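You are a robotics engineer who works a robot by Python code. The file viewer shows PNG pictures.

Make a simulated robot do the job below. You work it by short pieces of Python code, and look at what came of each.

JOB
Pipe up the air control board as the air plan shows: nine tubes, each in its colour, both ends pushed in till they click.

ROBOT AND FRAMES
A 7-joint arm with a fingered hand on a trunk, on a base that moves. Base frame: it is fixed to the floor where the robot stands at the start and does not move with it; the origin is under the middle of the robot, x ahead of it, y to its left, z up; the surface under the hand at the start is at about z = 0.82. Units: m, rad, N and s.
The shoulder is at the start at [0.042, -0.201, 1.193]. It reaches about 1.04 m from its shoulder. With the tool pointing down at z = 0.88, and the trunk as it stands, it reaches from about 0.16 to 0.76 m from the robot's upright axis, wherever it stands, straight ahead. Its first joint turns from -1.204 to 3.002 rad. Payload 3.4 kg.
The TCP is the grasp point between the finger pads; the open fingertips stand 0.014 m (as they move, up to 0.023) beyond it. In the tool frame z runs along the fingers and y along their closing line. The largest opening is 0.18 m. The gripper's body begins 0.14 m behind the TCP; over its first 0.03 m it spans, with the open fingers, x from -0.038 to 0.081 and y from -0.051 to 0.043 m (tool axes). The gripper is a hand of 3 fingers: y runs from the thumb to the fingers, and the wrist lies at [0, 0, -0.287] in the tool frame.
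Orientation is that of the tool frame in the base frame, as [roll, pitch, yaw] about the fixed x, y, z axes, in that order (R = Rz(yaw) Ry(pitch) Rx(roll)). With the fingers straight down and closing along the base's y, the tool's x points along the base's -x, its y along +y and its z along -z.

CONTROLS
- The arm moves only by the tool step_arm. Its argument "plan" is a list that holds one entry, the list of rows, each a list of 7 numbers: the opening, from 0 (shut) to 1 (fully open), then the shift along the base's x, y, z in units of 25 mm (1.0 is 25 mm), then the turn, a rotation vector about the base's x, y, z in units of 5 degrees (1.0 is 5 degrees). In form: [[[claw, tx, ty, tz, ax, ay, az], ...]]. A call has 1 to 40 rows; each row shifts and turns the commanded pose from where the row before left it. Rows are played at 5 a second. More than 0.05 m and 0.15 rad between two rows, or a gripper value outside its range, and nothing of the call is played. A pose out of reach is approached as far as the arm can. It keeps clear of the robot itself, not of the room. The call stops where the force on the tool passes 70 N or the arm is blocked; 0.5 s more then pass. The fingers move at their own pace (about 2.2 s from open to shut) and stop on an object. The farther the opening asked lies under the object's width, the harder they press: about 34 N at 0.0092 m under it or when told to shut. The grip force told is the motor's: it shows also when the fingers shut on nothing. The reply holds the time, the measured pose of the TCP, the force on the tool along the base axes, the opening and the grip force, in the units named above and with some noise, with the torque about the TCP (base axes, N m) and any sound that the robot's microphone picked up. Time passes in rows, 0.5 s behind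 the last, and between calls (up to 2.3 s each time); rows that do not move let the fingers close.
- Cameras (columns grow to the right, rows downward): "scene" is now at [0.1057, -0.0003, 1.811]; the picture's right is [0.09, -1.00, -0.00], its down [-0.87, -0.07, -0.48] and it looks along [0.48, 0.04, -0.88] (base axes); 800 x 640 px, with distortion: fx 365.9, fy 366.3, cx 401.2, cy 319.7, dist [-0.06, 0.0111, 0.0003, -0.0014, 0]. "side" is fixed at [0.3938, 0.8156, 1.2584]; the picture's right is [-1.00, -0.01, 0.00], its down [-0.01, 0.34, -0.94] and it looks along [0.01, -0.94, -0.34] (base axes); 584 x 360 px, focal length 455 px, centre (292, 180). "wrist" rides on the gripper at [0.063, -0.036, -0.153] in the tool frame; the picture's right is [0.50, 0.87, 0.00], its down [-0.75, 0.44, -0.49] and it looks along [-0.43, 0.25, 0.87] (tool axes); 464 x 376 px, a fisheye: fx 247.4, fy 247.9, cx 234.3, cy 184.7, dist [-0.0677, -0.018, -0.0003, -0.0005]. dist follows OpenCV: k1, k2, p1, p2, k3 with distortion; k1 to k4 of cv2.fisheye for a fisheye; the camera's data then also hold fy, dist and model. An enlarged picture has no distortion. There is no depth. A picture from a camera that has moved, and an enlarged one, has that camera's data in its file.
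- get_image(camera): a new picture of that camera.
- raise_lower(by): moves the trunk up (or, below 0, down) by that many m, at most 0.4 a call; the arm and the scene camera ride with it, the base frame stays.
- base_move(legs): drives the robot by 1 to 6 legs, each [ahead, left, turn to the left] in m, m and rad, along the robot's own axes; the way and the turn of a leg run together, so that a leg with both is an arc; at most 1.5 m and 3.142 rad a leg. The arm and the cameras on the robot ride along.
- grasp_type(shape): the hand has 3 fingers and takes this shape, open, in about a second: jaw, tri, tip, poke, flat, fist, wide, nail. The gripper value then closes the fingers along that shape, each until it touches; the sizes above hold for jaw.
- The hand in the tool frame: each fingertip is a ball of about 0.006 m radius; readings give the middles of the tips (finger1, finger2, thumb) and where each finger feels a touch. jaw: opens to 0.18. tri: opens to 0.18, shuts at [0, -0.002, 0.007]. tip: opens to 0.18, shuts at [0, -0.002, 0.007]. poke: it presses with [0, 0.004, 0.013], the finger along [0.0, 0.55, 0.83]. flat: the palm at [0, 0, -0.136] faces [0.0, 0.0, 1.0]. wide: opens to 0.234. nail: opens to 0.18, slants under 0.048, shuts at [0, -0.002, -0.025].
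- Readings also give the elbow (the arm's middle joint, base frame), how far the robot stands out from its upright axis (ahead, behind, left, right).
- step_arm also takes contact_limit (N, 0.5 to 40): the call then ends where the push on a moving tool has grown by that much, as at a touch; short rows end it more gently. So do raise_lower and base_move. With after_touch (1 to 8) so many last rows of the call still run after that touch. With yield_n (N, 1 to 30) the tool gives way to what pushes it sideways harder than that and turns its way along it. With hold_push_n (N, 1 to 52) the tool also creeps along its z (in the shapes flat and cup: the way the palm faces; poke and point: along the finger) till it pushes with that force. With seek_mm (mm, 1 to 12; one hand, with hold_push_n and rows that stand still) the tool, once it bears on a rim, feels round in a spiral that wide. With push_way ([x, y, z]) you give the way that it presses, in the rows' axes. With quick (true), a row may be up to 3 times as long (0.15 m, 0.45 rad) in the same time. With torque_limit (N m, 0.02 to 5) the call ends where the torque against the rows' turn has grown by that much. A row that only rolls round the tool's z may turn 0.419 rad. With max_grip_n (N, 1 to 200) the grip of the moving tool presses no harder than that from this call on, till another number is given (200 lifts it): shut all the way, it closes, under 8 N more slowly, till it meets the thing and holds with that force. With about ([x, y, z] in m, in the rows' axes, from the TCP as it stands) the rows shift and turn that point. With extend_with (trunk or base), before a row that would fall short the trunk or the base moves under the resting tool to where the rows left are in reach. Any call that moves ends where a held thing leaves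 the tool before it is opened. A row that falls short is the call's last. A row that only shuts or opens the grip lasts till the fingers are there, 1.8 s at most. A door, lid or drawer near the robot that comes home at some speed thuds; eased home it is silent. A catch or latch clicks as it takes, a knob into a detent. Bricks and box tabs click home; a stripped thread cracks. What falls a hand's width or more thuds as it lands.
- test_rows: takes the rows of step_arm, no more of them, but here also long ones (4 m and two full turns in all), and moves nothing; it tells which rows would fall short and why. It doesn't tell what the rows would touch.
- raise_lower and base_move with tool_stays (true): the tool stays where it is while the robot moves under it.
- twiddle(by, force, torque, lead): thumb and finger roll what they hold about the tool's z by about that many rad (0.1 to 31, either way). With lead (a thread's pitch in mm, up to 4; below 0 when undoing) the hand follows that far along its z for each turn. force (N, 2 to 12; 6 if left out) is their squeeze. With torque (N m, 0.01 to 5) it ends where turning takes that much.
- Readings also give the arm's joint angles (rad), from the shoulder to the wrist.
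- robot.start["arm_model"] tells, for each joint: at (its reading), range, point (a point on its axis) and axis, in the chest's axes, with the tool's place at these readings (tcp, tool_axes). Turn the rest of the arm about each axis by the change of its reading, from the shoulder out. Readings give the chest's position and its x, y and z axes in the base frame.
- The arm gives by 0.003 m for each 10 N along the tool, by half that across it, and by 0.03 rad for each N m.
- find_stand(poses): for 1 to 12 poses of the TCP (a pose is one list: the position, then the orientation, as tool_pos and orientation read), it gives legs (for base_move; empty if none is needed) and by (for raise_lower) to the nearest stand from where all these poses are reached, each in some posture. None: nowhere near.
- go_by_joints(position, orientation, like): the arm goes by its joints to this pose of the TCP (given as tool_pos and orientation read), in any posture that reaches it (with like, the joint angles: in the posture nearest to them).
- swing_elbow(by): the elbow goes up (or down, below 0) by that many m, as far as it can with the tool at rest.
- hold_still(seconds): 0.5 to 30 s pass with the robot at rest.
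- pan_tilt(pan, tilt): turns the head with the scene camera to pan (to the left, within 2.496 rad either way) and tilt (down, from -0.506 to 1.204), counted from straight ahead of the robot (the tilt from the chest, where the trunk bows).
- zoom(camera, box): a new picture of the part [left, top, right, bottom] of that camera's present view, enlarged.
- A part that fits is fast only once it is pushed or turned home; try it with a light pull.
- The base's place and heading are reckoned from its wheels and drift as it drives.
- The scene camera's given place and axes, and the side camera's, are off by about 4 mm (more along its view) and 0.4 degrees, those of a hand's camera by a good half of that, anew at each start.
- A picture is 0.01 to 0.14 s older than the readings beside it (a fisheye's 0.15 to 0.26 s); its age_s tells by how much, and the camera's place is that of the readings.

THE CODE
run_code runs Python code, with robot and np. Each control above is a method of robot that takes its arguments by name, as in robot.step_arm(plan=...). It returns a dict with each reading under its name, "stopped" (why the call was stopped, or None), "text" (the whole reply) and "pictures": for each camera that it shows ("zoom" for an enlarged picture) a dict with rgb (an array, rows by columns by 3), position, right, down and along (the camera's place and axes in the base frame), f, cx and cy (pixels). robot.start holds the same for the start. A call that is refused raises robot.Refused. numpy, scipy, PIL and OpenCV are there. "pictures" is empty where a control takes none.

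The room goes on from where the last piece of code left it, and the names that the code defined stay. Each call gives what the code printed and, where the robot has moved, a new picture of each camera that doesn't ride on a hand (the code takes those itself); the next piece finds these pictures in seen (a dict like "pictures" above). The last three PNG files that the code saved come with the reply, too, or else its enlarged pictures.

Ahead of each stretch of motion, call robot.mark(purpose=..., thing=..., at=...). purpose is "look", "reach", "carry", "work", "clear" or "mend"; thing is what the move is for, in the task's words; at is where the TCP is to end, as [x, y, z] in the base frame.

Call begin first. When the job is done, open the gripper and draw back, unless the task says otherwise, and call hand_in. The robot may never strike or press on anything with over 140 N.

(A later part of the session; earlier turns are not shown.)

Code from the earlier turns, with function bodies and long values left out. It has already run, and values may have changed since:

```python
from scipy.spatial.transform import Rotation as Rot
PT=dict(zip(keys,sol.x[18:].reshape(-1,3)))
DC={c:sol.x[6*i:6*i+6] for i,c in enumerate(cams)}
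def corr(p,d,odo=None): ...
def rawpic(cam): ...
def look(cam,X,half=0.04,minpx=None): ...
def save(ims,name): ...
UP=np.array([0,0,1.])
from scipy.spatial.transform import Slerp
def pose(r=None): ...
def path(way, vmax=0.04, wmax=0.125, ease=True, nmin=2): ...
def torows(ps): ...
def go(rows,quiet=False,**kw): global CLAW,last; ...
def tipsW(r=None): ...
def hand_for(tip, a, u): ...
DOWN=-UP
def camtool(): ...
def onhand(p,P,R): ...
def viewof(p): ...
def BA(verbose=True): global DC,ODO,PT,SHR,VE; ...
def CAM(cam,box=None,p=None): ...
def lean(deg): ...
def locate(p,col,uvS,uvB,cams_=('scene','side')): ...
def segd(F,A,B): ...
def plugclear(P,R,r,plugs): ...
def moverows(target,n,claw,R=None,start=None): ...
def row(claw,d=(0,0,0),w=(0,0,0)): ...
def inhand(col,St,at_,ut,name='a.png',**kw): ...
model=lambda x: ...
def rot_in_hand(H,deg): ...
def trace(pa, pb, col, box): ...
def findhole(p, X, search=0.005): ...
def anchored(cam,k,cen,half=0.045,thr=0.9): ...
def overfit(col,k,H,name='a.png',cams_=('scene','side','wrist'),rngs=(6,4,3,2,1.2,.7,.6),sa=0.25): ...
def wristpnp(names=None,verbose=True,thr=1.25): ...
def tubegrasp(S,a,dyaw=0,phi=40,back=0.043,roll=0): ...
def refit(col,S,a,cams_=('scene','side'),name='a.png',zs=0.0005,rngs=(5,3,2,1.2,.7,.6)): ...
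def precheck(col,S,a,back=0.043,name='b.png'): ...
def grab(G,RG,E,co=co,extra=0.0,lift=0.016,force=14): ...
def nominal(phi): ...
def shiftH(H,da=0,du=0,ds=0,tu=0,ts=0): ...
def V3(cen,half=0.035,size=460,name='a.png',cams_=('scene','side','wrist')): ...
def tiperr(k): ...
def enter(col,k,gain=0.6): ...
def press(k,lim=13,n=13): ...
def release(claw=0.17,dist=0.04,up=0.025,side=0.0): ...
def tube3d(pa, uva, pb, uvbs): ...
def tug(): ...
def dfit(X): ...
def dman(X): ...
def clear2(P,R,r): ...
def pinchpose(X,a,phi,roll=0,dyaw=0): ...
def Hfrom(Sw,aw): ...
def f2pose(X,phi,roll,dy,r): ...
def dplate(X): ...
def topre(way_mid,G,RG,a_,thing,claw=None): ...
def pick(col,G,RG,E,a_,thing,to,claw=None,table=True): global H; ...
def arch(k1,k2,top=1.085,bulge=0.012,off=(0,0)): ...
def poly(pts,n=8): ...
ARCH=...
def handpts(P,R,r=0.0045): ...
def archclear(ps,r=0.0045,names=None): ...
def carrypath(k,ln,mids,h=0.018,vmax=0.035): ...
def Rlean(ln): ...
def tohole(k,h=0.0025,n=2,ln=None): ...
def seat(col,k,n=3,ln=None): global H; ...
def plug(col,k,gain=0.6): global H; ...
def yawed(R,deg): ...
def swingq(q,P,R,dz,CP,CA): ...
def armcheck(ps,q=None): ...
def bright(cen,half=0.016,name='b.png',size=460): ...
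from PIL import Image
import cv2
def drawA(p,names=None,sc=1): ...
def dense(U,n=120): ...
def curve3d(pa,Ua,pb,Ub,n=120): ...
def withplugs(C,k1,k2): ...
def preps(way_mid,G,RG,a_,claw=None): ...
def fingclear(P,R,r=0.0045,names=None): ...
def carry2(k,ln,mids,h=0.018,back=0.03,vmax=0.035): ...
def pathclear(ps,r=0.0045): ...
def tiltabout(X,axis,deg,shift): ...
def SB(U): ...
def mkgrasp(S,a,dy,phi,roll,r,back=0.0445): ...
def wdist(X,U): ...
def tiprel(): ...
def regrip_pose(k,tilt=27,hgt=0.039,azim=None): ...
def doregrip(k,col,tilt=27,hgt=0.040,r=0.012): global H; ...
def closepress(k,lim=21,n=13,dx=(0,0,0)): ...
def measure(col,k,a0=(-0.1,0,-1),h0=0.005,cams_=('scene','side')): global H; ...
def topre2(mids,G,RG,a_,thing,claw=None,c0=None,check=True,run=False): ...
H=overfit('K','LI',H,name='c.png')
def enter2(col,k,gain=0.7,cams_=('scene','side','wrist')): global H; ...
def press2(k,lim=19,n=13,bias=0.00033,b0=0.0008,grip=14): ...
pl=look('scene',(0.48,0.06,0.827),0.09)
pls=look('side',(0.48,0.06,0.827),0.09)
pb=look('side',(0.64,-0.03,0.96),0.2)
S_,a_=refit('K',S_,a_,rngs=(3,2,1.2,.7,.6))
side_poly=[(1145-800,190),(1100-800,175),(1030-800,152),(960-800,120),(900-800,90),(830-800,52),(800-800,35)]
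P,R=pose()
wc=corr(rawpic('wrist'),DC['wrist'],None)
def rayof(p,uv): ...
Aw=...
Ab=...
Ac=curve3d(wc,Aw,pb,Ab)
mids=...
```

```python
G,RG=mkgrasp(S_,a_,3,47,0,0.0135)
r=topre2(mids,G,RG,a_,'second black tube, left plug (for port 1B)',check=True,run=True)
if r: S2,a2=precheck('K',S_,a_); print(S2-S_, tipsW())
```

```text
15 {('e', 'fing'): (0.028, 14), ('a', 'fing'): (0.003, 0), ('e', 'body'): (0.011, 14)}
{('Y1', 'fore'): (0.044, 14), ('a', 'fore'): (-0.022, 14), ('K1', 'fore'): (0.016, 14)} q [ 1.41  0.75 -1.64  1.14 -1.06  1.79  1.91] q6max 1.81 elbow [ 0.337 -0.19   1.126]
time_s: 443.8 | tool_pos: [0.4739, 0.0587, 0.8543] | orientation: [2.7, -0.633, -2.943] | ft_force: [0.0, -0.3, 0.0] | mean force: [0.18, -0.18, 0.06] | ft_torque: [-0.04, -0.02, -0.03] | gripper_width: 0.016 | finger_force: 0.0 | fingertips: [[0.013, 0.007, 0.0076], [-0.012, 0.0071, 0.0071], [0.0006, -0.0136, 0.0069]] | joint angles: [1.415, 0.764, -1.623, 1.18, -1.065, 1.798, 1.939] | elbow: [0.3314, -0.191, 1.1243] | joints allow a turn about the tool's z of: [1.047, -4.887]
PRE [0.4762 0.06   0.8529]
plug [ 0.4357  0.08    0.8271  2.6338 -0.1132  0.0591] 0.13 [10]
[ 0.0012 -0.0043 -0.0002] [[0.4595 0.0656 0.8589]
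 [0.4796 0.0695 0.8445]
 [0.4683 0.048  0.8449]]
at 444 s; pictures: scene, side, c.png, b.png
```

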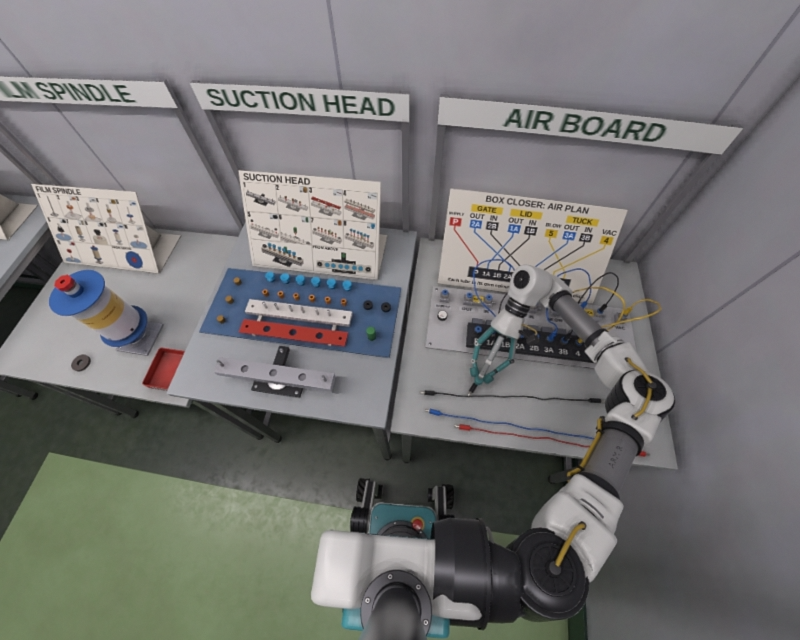

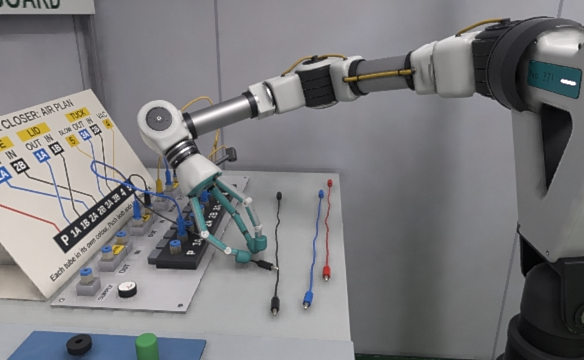

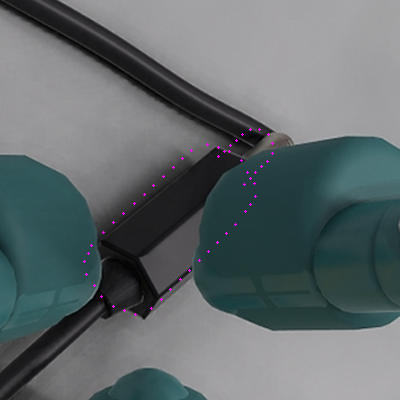

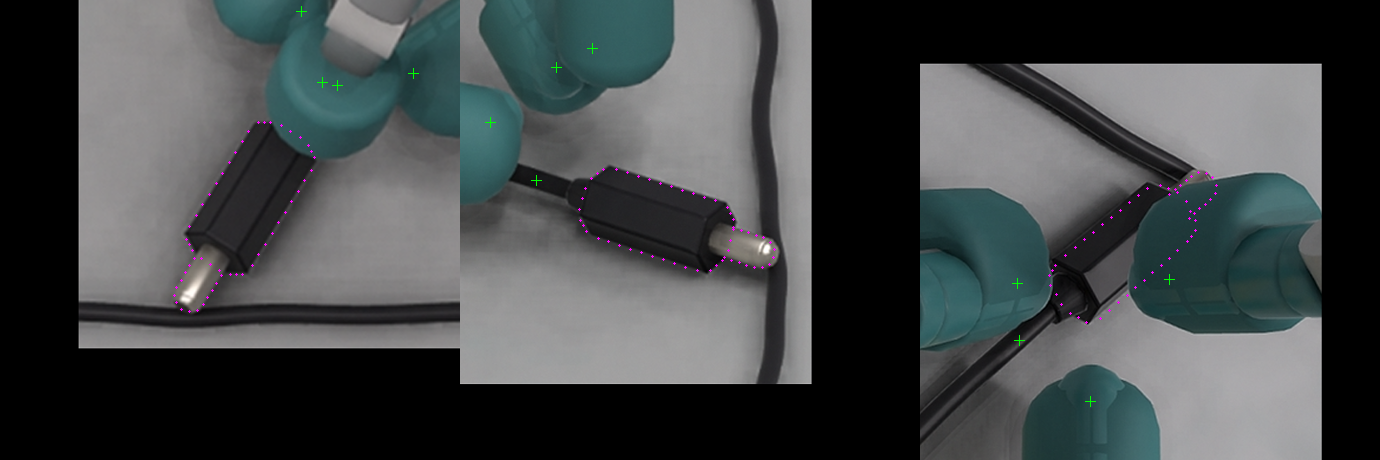

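```python
E=np.array([0.0003,0.0006,0])
pick('K',G,RG,E,a_,'black tube to port 1B','1B')
print(H)
for ln in (-15,0,15,30,45):
    for h in (0.018,-0.013):
        Ph,Rh=hand_for(PT['1B']+UP*h,DOWN,lean(ln))
        print(ln,h,fingclear(Ph,Rh))
```

```text
down [0.4741, 0.0596, 0.8376] [0.7, 0.5, 1.4] [[0.4597, 0.0666, 0.842], [0.4799, 0.0703, 0.8278], [0.4685, 0.0489, 0.8283]] [None, None, [0.4673, 0.0505, 0.8203]]
shut [0.4761, 0.0586, 0.8364] [2.3, -1.5, 10.7] [[0.4663, 0.0632, 0.8337], [0.4764, 0.0677, 0.8271], [0.4705, 0.0552, 0.8283]] [[0.4642, 0.0662, 0.83], None, [0.469, 0.0586, 0.8249]]
up [0.4774, 0.0602, 0.8705] [[0.0025, 0.0032, 0.0071], [-0.0049, 0.0056, 0.0074], [0.0001, -0.0046, 0.0075]]
plug [0.4389 0.0883 0.8547] [-0.802  0.556 -0.219] roll -0.46 0.11 [30, 29, 9]
tips (along,up,side) [[-0.0418, 0.0041, -0.0005], [-0.0438, -0.0003, 0.0056], [-0.0455, -0.001, -0.0056]] phi 35.1
{'S': array([0.017 , 0.0181, 0.0436]), 'a': array([0.4236, 0.388 , 0.8186]), 'u': array([ 0.7125,  0.4153, -0.5655])}
-15 0.018 {}
-15 -0.013 {'e': [40, 14, 42, 111, 179]}
0 0.018 {'e': [43, 29, 47, 125, 190]}
0 -0.013 {'e': [39, 9, 42, 102, 173]}
15 0.018 {'e': [42, 29, 47, 115, 182]}
15 -0.013 {'e': [37, 8, 42, 93, 164]}
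30 0.018 {}
30 -0.013 {'e': [33, 12, 42, 80, 154]}
45 0.018 {}
45 -0.013 {'e': [26, 20, 41, 66, 143]}
at 449 s; pictures: scene, side, b.png, a.png
```

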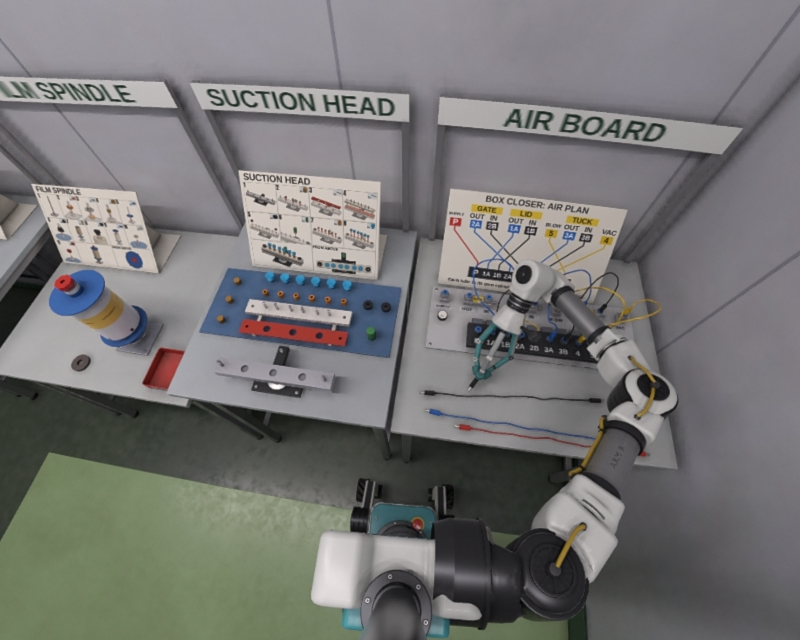

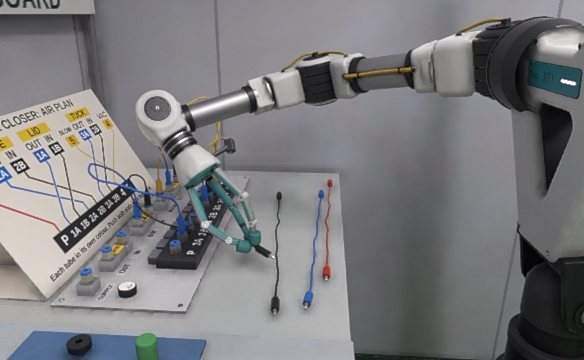

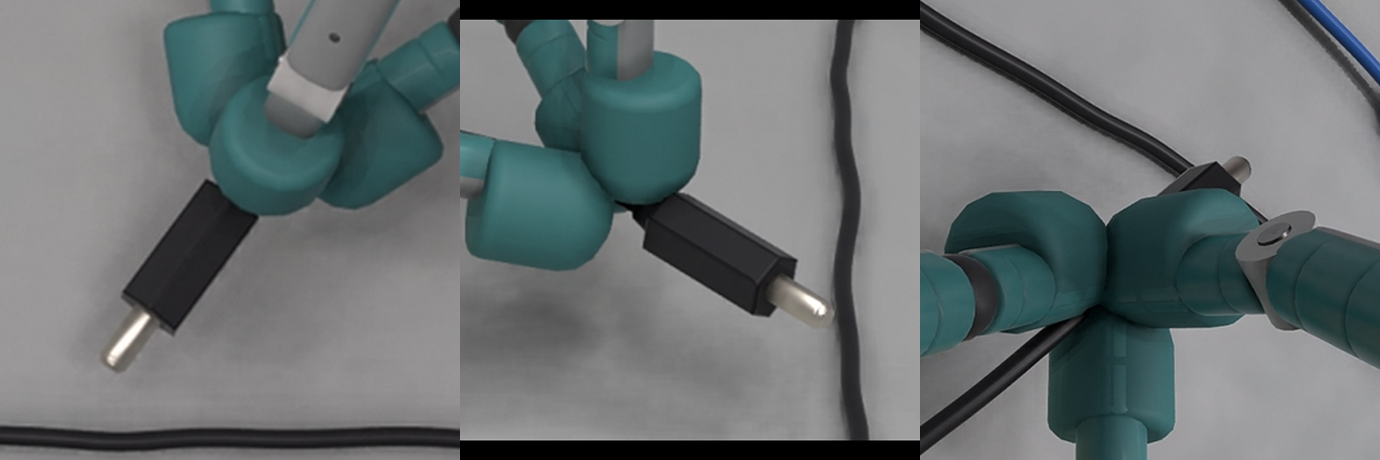

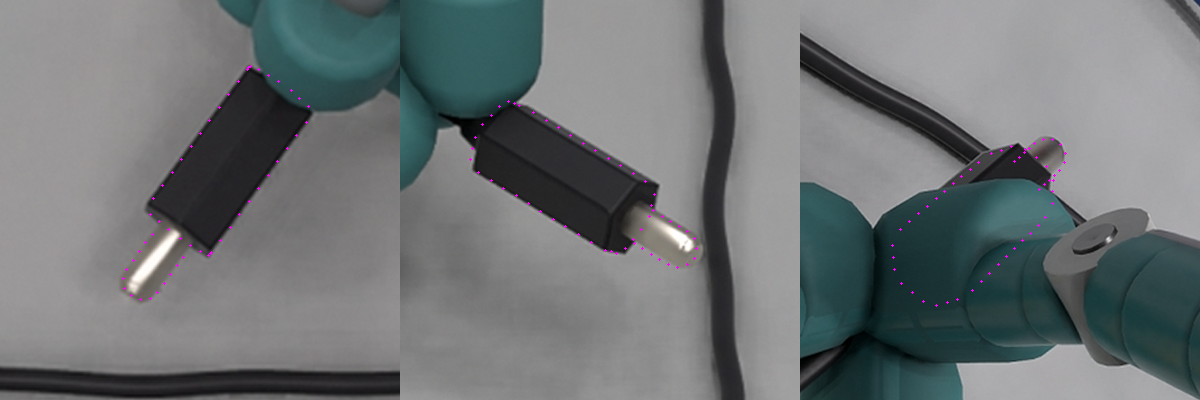

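```python
ps=carry2('1B',5,[((0.48,0.055,0.94),0.25),((0.515,0.02,1.0),0.7),((0.56,-0.012,0.995),0.97)],back=0.015)
pathclear(ps); archclear(ps); q=armcheck(ps)
r=go(torows(ps)+[row(0)]*2)
H=overfit('K','1B',H,rngs=(12,8,5,3,2,1.2,0.7,0.6)); print(tiprel())
pa=look('scene',(0.66,-0.03,0.96),0.22); pb=look('side',(0.66,-0.03,0.98),0.2); save([pa['rgb'],cv2.resize(pb['rgb'],None,fx=1.3,fy=1.3)],'b.png')
```

```text
16 {('e', 'fing'): (0.029, 15), ('e', 'body'): (0.021, 0)}
{('Y1', 'fore'): (0.047, 0), ('a', 'fore'): (-0.01, 0), ('K1', 'fore'): (0.023, 0)} q [ 1.74  1.05 -1.62  2.02 -2.1   1.43  2.16] q6max 1.82 elbow [ 0.261 -0.269  1.213]
time_s: 452.2 | tool_pos: [0.6015, -0.018, 0.9494] | orientation: [-2.702, 0.437, -2.63] | ft_force: [0.3, -0.4, -0.6] | mean force: [-0.05, 0.59, -0.23] | ft_torque: [-0.01, 0.0, 0.02] | gripper_width: 0.0 | finger_force: 5.9 | fingertips: [[0.0025, 0.0032, 0.0071], [-0.0049, 0.0056, 0.0074], [0.0001, -0.0046, 0.0075]] | joint angles: [1.702, 1.047, -1.574, 2.019, -2.115, 1.447, 2.161] | elbow: [0.2603, -0.2652, 1.2117] | joints allow a turn about the tool's z of: [0.873, -5.411]
scene hole shift mm [-2.4 -2.4] score 0.0
side hole shift mm [-0.   0.2] score 1.37
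wrist hole shift mm [ 0.7 -0.6] score 1.86
tip-hole mm [-3.1 -0.7 18.5] axis [-0.104 -0.006 -0.995] fit 0.06 [0, 26, 11] [ 0.    -0.002  0.     0.1   -0.024  0.49 ]
[[-41.5   7.   -0.7]
 [-44.1   2.8   5.4]
 [-45.6   2.2  -5.9]]
at 452 s; pictures: scene, side, a.png, b.png
```

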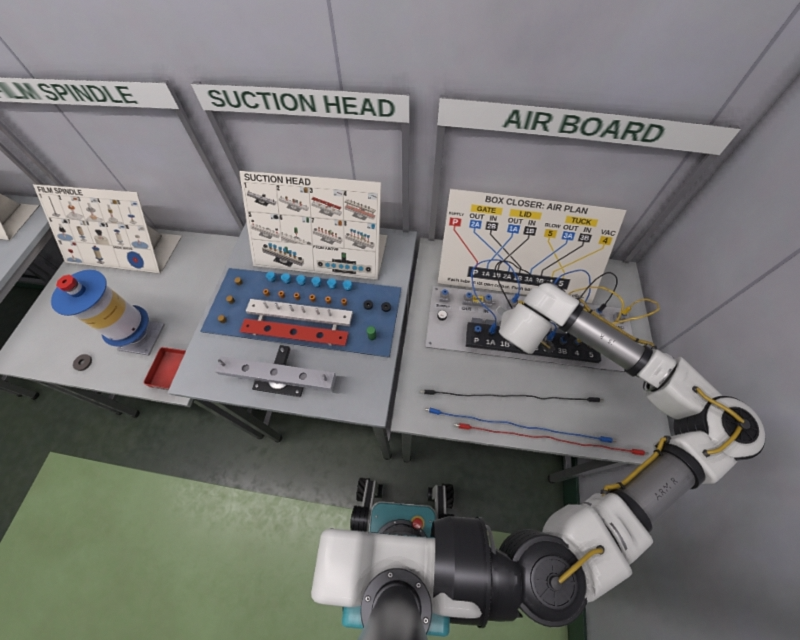

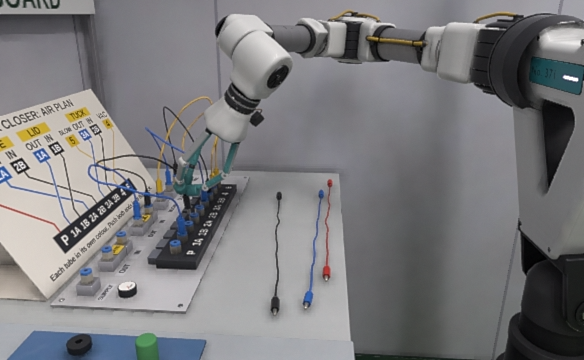

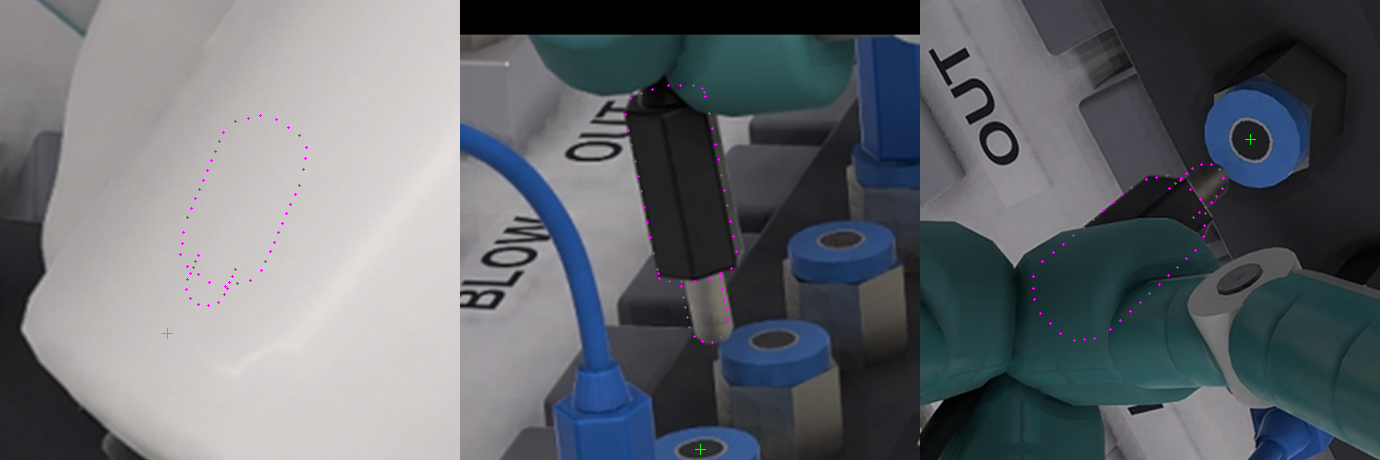

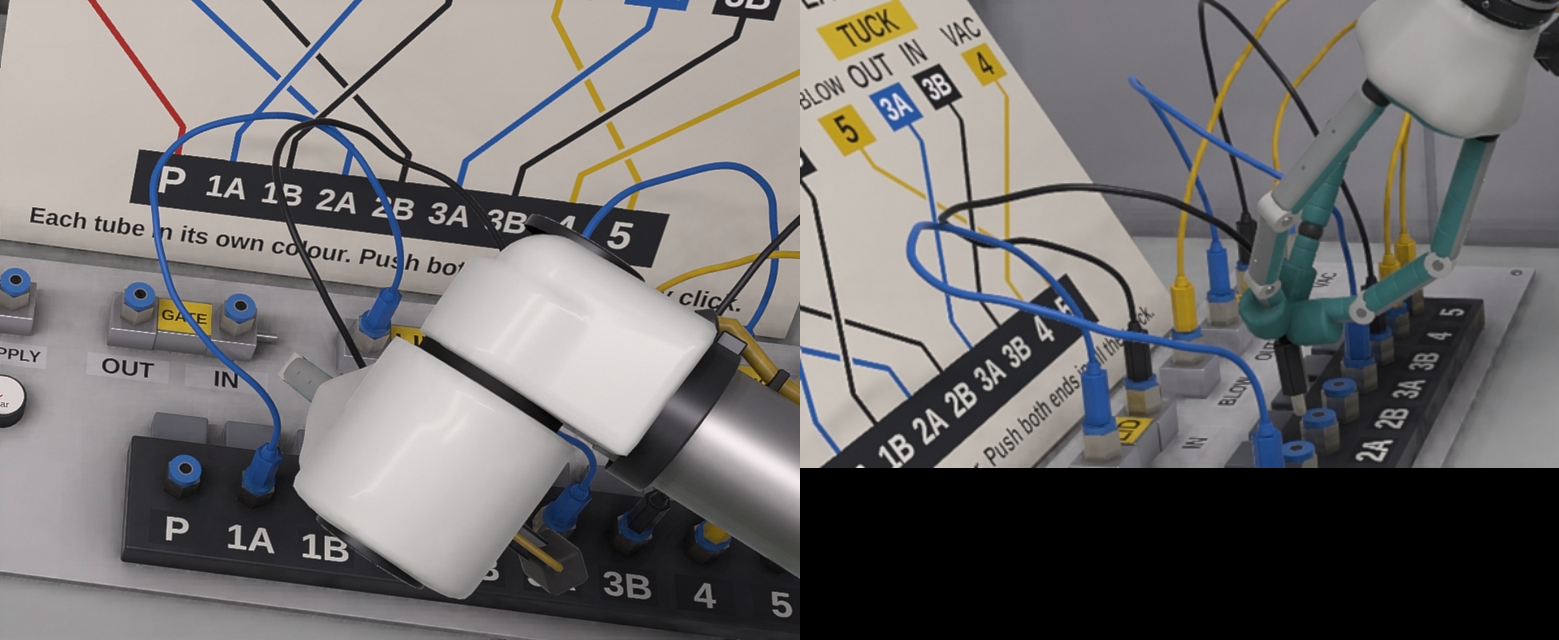

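```python
robot.mark(purpose='work',thing='black plug into port 1B',at=list(map(float,PT['1B']+UP*0.045)))
r=tohole('1B',0.0035,3,0); print(r['tool_pos'],r['stopped'])
H=overfit('K','1B',H,name='c.png',cams_=('side','wrist')); print(tiprel()); bright(PT['1B']+UP*0.008);
```

```text
[0.5987, -0.0189, 0.9355] None
side hole shift mm [0.1 0.1] score 1.46
wrist hole shift mm [ 0.3 -0. ] score 1.48
tip-hole mm [ 0.  -0.7  4.4] axis [-0.001 -0.007 -1.   ] fit 0.04 [21, 9] [ 0.001  0.001  0.     0.001 -0.006  0.372]
[[-42.3   6.4  -0.8]
 [-44.9   2.2   5.2]
 [-46.4   1.6  -6.1]]
at 454 s; pictures: scene, side, c.png, b.png
```

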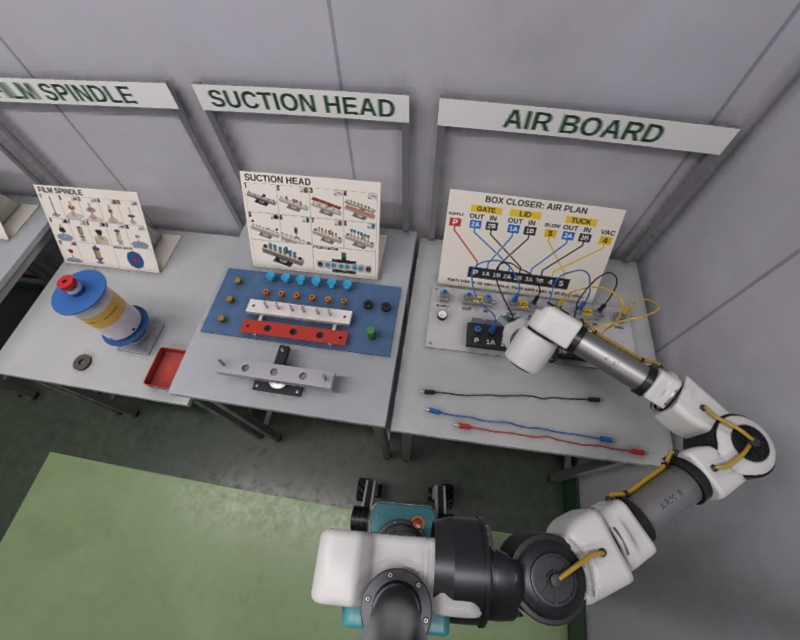

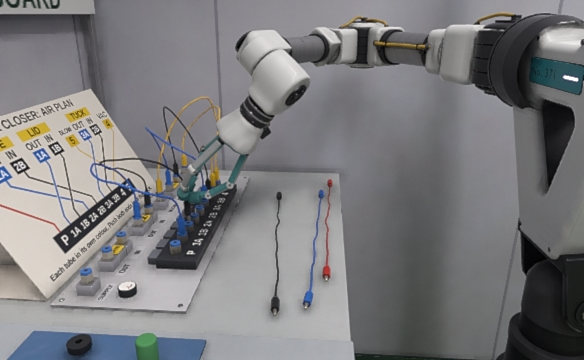

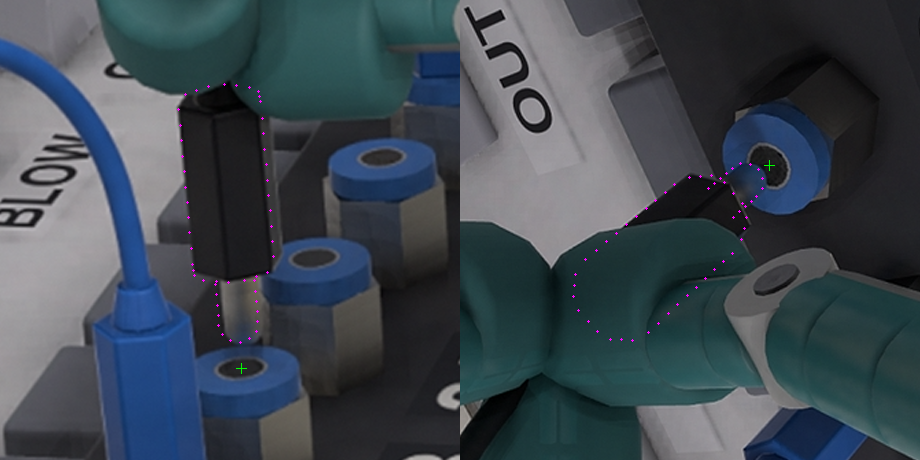

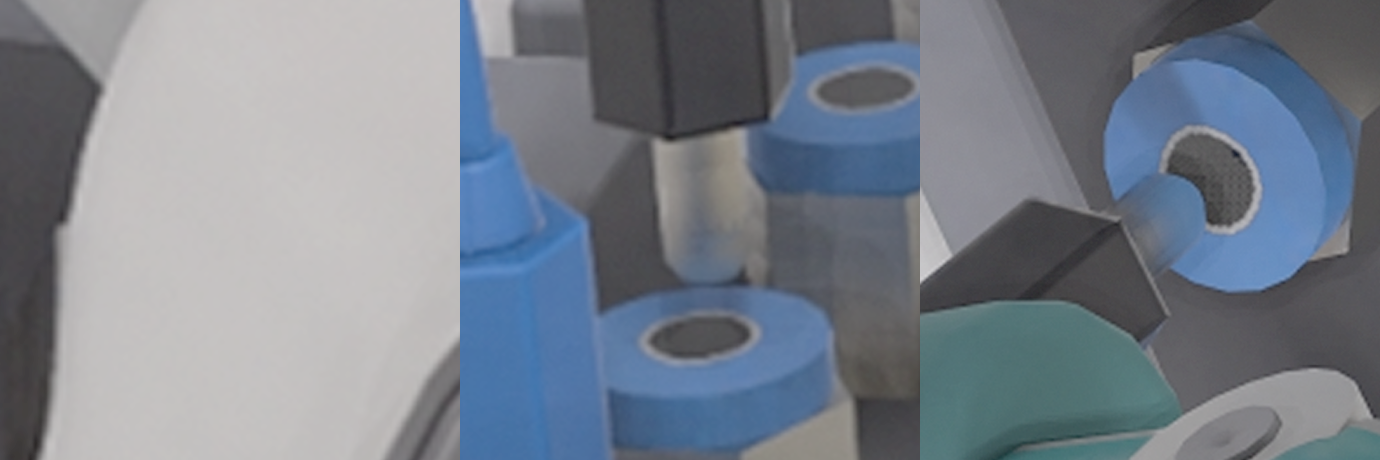

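```python
P,R=pose(); H['S']=H['S']+R.T@np.array([-0.0006,0,0])
enter2('K','1B',0.7,('side','wrist'))
if tiperr('1B')[2]<-0.004: ok=press2('1B',n=12)
```

```text
time_s: 456.2 | tool_pos: [0.5991, -0.0196, 0.9224] | orientation: [-2.648, 0.53, -2.522] | ft_force: [0.2, 0.0, -1.8] | ft_torque: [-0.04, 0.02, -0.01] | gripper_width: 0.0 | finger_force: 11.0 | fingertips: [[0.0019, 0.003, 0.007], [-0.0049, 0.0056, 0.0074], [0.0004, -0.0049, 0.007]] | joint angles: [1.627, 1.127, -1.59, 2.117, -2.267, 1.307, 2.175] | elbow: [0.2372, -0.2836, 1.1959] | joints allow a turn about the tool's z of: [0.873, -5.585] | stopped in row 10: the force on the tool changed by as much as was asked; the commanded pose now lies on the row's line, as far along as the tool got
depth 8.692713595618628
side hole shift mm [-0.   0.4] score 1.02
wrist hole shift mm [-0.3  2. ] score 0.78
tip-hole mm [  0.7  -2.8 -12.1] axis [ 0.004 -0.052 -0.999] fit 0.13 [19, 12] [ 0.003 -0.001  0.001 -0.008 -0.044  0.611]
[[-46.2   5.9  -1.9]
 [-48.5   2.1   3.8]
 [-49.9   1.9  -7.9]]
time_s: 459.1 | tool_pos: [0.5964, -0.0169, 0.9094] | orientation: [-2.64, 0.542, -2.511] | ft_force: [-0.8, 0.7, 14.8] | ft_torque: [0.01, -0.15, 0.01] | gripper_width: 0.0 | finger_force: 13.7 | fingertips: [[-0.0021, 0.0018, 0.0049], [-0.007, 0.0004, 0.0063], [-0.0004, -0.0056, 0.0071]] | joint angles: [1.588, 1.127, -1.595, 2.129, -2.323, 1.288, 2.206] | elbow: [0.2333, -0.2837, 1.185] | joints allow a turn about the tool's z of: [0.873, -5.585] | heard: snap
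snap True
tug [0.5959, -0.018, 0.9161] [0.3, 1.2, -3.3] stopped in row 6: the force on the tool changed by as much as was asked; the commanded pose now lies on the row's line, as far along as the tool got
at 461 s; pictures: scene, side, c.png, b.png
```

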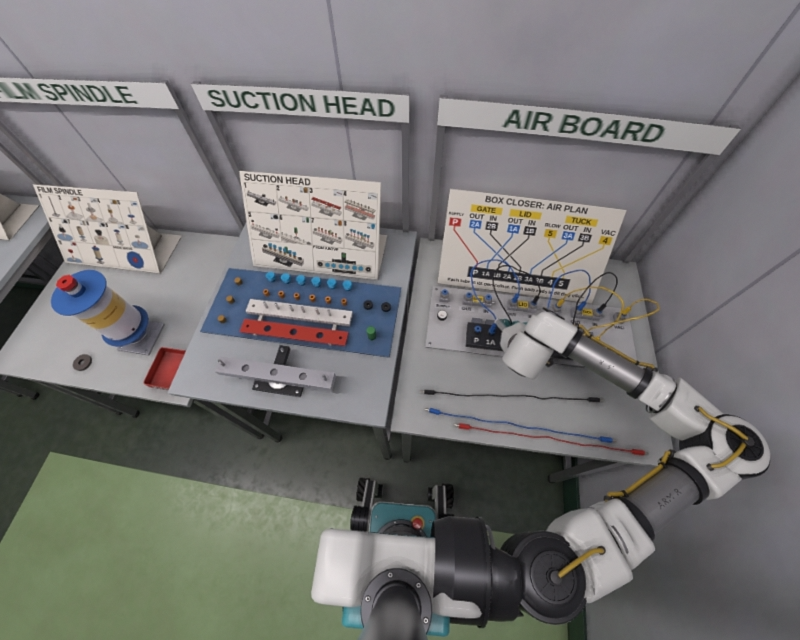

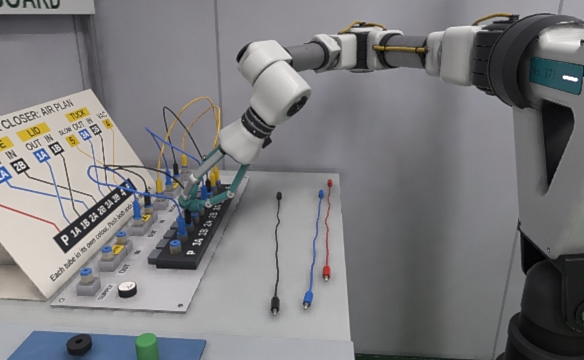

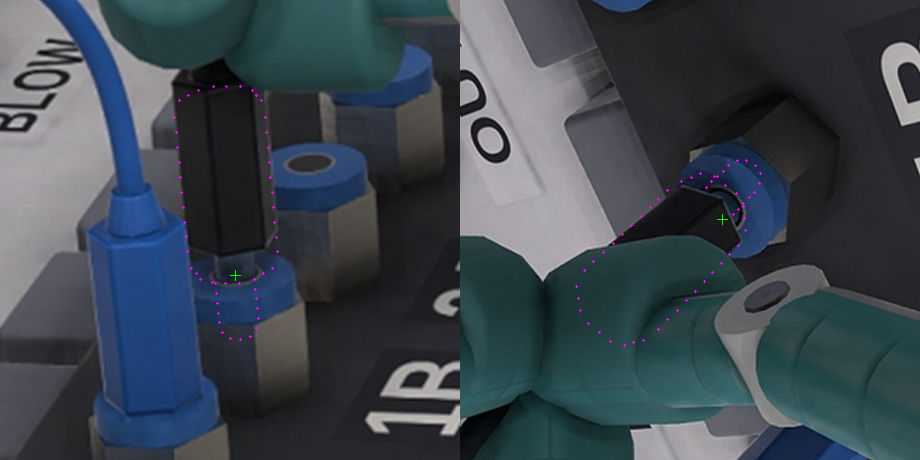

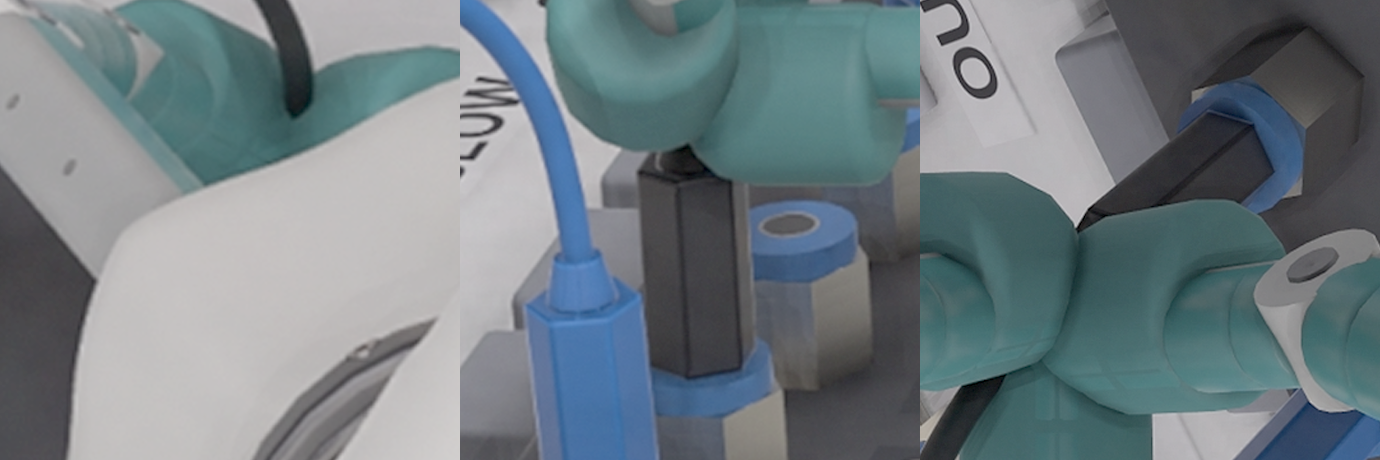

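```python
r=release(claw=0.14,dist=0.04,up=0.025)
pl=look('scene',(0.43,-0.25,0.827),0.09); pls=look('side',(0.43,-0.25,0.827),0.09)
save([pl['rgb'],pls['rgb']],'b.png')
```

```text
released [0.5508, -0.0181, 0.9394] [-1.0, 0.0, 0.6] None False
at 464 s; pictures: scene, side, b.png
```

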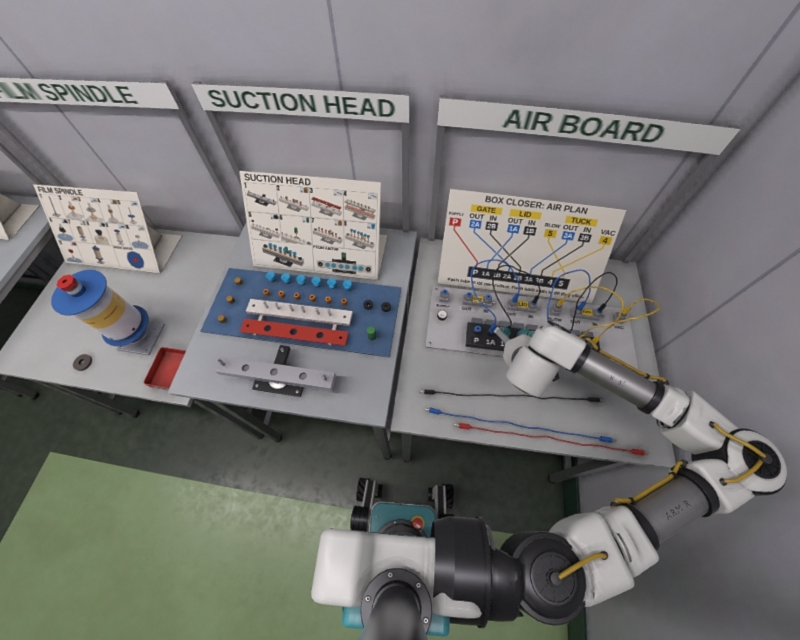

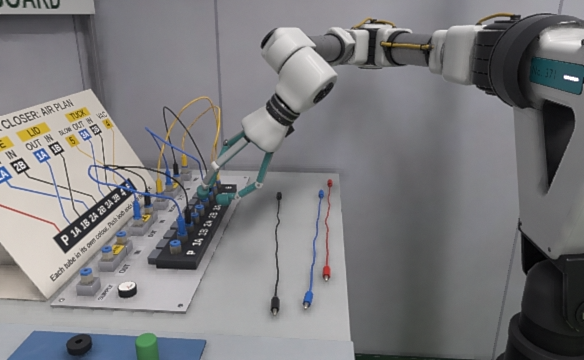

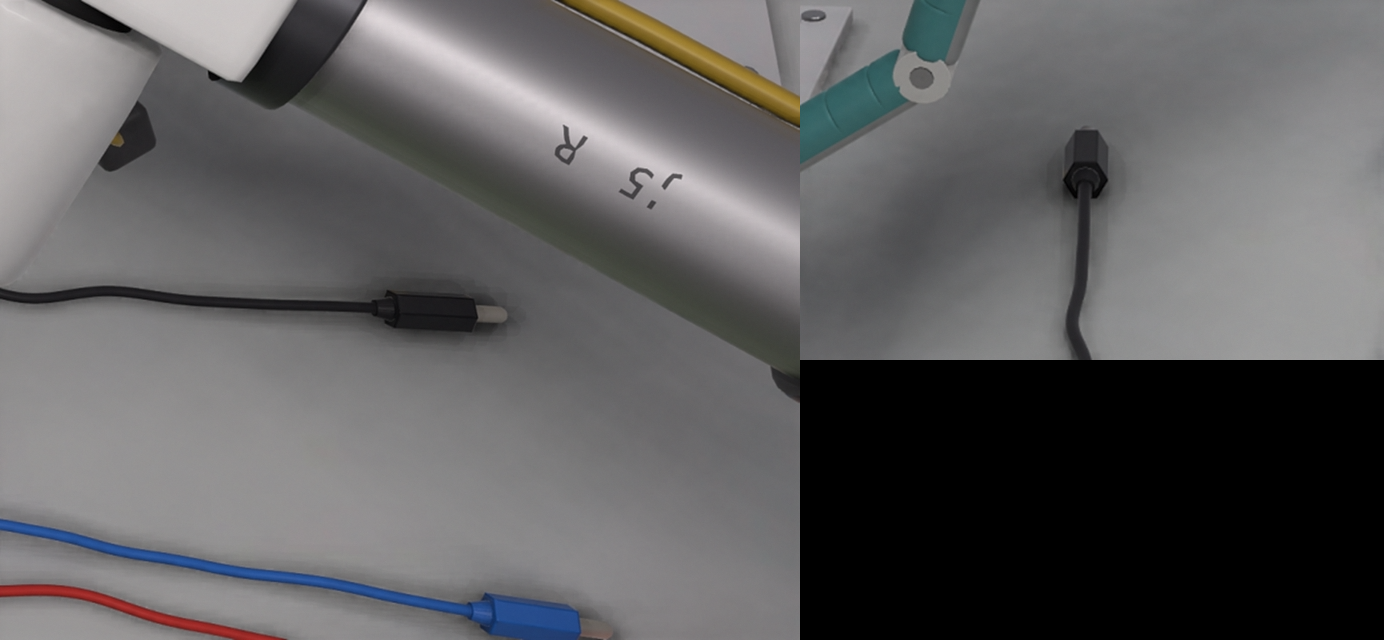

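```python
S_,a_,ims=locate(pl,'K',(508,315),(376,308))
S_,a_=refit('K',S_,a_,rngs=(3,2,1.2,.7,.6))
G,RG=mkgrasp(S_,a_,0,44,0,0.0135); print(G)
mids=[((0.49,-0.055,0.95),0.2),((0.445,-0.14,0.935),0.62)]
r=topre2(mids,G,RG,a_,'third black tube, right plug (for port 2B)',check=True,run=True)
if r: S2,a2=precheck('K',S_,a_); print(S2-S_, tipsW())
```

```text
[ 0.4329 -0.2774  0.8272 -1.5448  0.0182 -0.0533] 0.1 [18, 31]
plug [ 0.4328 -0.2774  0.8272 -1.5495  0.0185 -0.0538] 0.09 [20, 31]
[ 0.4318 -0.2306  0.8368]
19 {}
{} q [ 1.67  1.13 -1.91  1.98 -2.22  1.89  0.3 ] q6max 1.93 elbow [ 0.231 -0.288  1.191]
time_s: 468.5 | tool_pos: [0.4325, -0.23, 0.852] | orientation: [2.67, -0.671, -0.857] | ft_force: [-0.7, 0.2, -0.7] | mean force: [-0.1, -0.11, -0.61] | ft_torque: [0.0, 0.0, 0.0] | gripper_width: 0.0154 | finger_force: 0.0 | fingertips: [[0.0129, 0.0073, 0.0071], [-0.0129, 0.0069, 0.0075], [0.0002, -0.0143, 0.0084]] | joint angles: [1.663, 1.133, -1.906, 1.984, -2.222, 1.894, 0.316] | elbow: [0.232, -0.2865, 1.1912] | joints allow a turn about the tool's z of: [2.793, -3.491]
PRE [ 0.4318 -0.2286  0.8528]
plug [ 0.4329 -0.2772  0.8272 -1.5553 -0.0069 -0.0253] 0.09 [7]
[ 0.0001  0.0001 -0.    ] [[ 0.433  -0.2454  0.8577]
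 [ 0.4201 -0.2303  0.8412]
 [ 0.445  -0.2308  0.8412]]
at 469 s; pictures: scene, side, a.png, c.png, b.png
```

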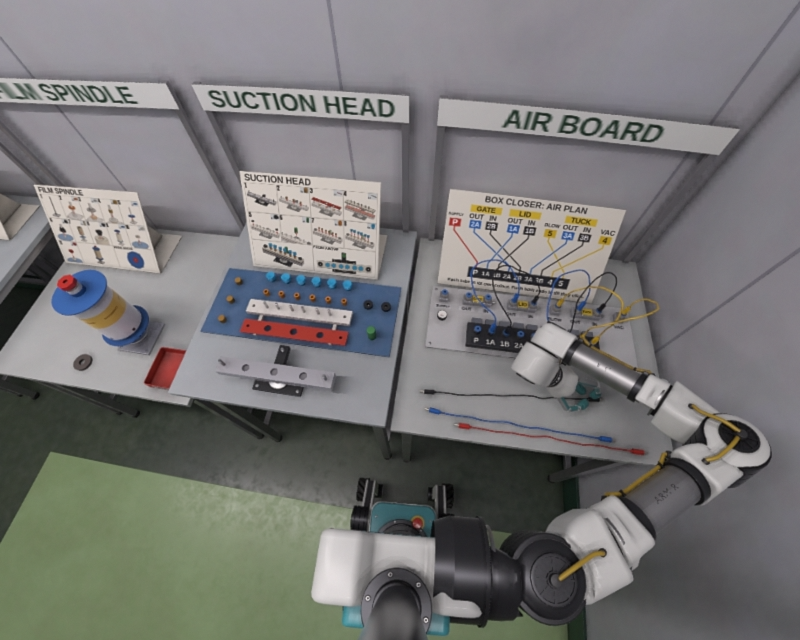

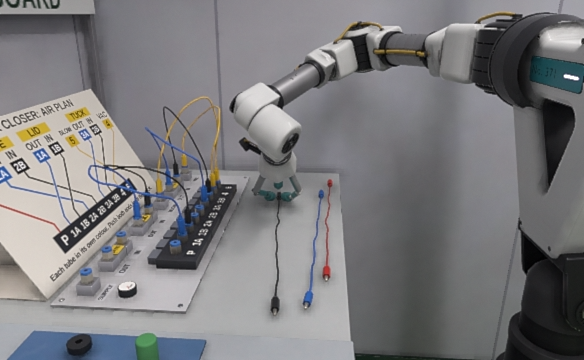

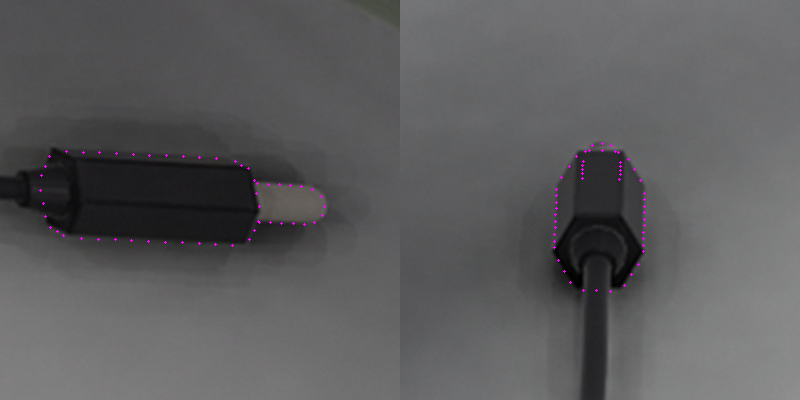

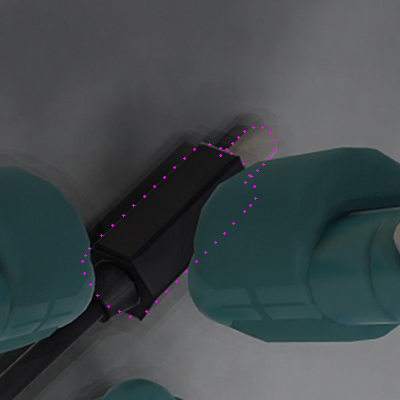

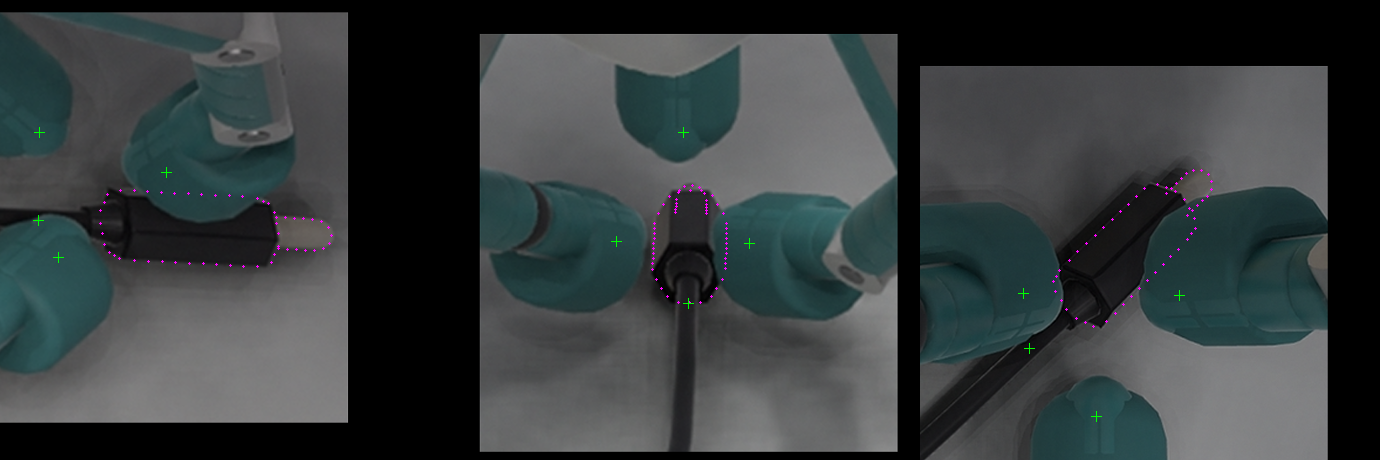

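```python
E=np.array([-0.0005,-0.0003,0])
pick('K',G,RG,E,a_,'black tube to port 2B','2B')
print(H)
pa=look('scene',(0.68,-0.05,0.95),0.22); pb=look('side',(0.68,-0.05,0.97),0.18); save([drawA(pa),drawA(pb,sc=1.3)],'c.png')
```

```text
down [0.434, -0.2292, 0.8383] [-1.3, 0.3, -0.4] [[0.4345, -0.2446, 0.844], [0.4216, -0.2295, 0.8275], [0.447, -0.2289, 0.8285]] []
shut [0.4347, -0.2283, 0.8349] [1.7, 1.0, 7.0] [[0.4342, -0.2371, 0.8319], [0.4278, -0.234, 0.8279], [0.4391, -0.2321, 0.8272]] [None, None, [0.4372, -0.2339, 0.8256]]
up [0.433, -0.2261, 0.8713] [[0.0031, 0.0026, 0.0084], [-0.0046, 0.0044, 0.0089], [0.0001, -0.0064, 0.0082]]
plug [ 0.4333 -0.2765  0.8542] [ 0.035 -0.991 -0.128] roll 0.01 0.17 [21, 0, 18]
tips (along,up,side) [[-0.043, 0.0087, -0.0007], [-0.0462, 0.0038, 0.0047], [-0.0473, 0.0031, -0.0071]] phi 36.6
{'S': array([0.0192, 0.012 , 0.0482]), 'a': array([0.5227, 0.286 , 0.8031]), 'u': array([ 0.6955,  0.4017, -0.5957])}
at 474 s; pictures: scene, side, b.png, a.png, c.png
```

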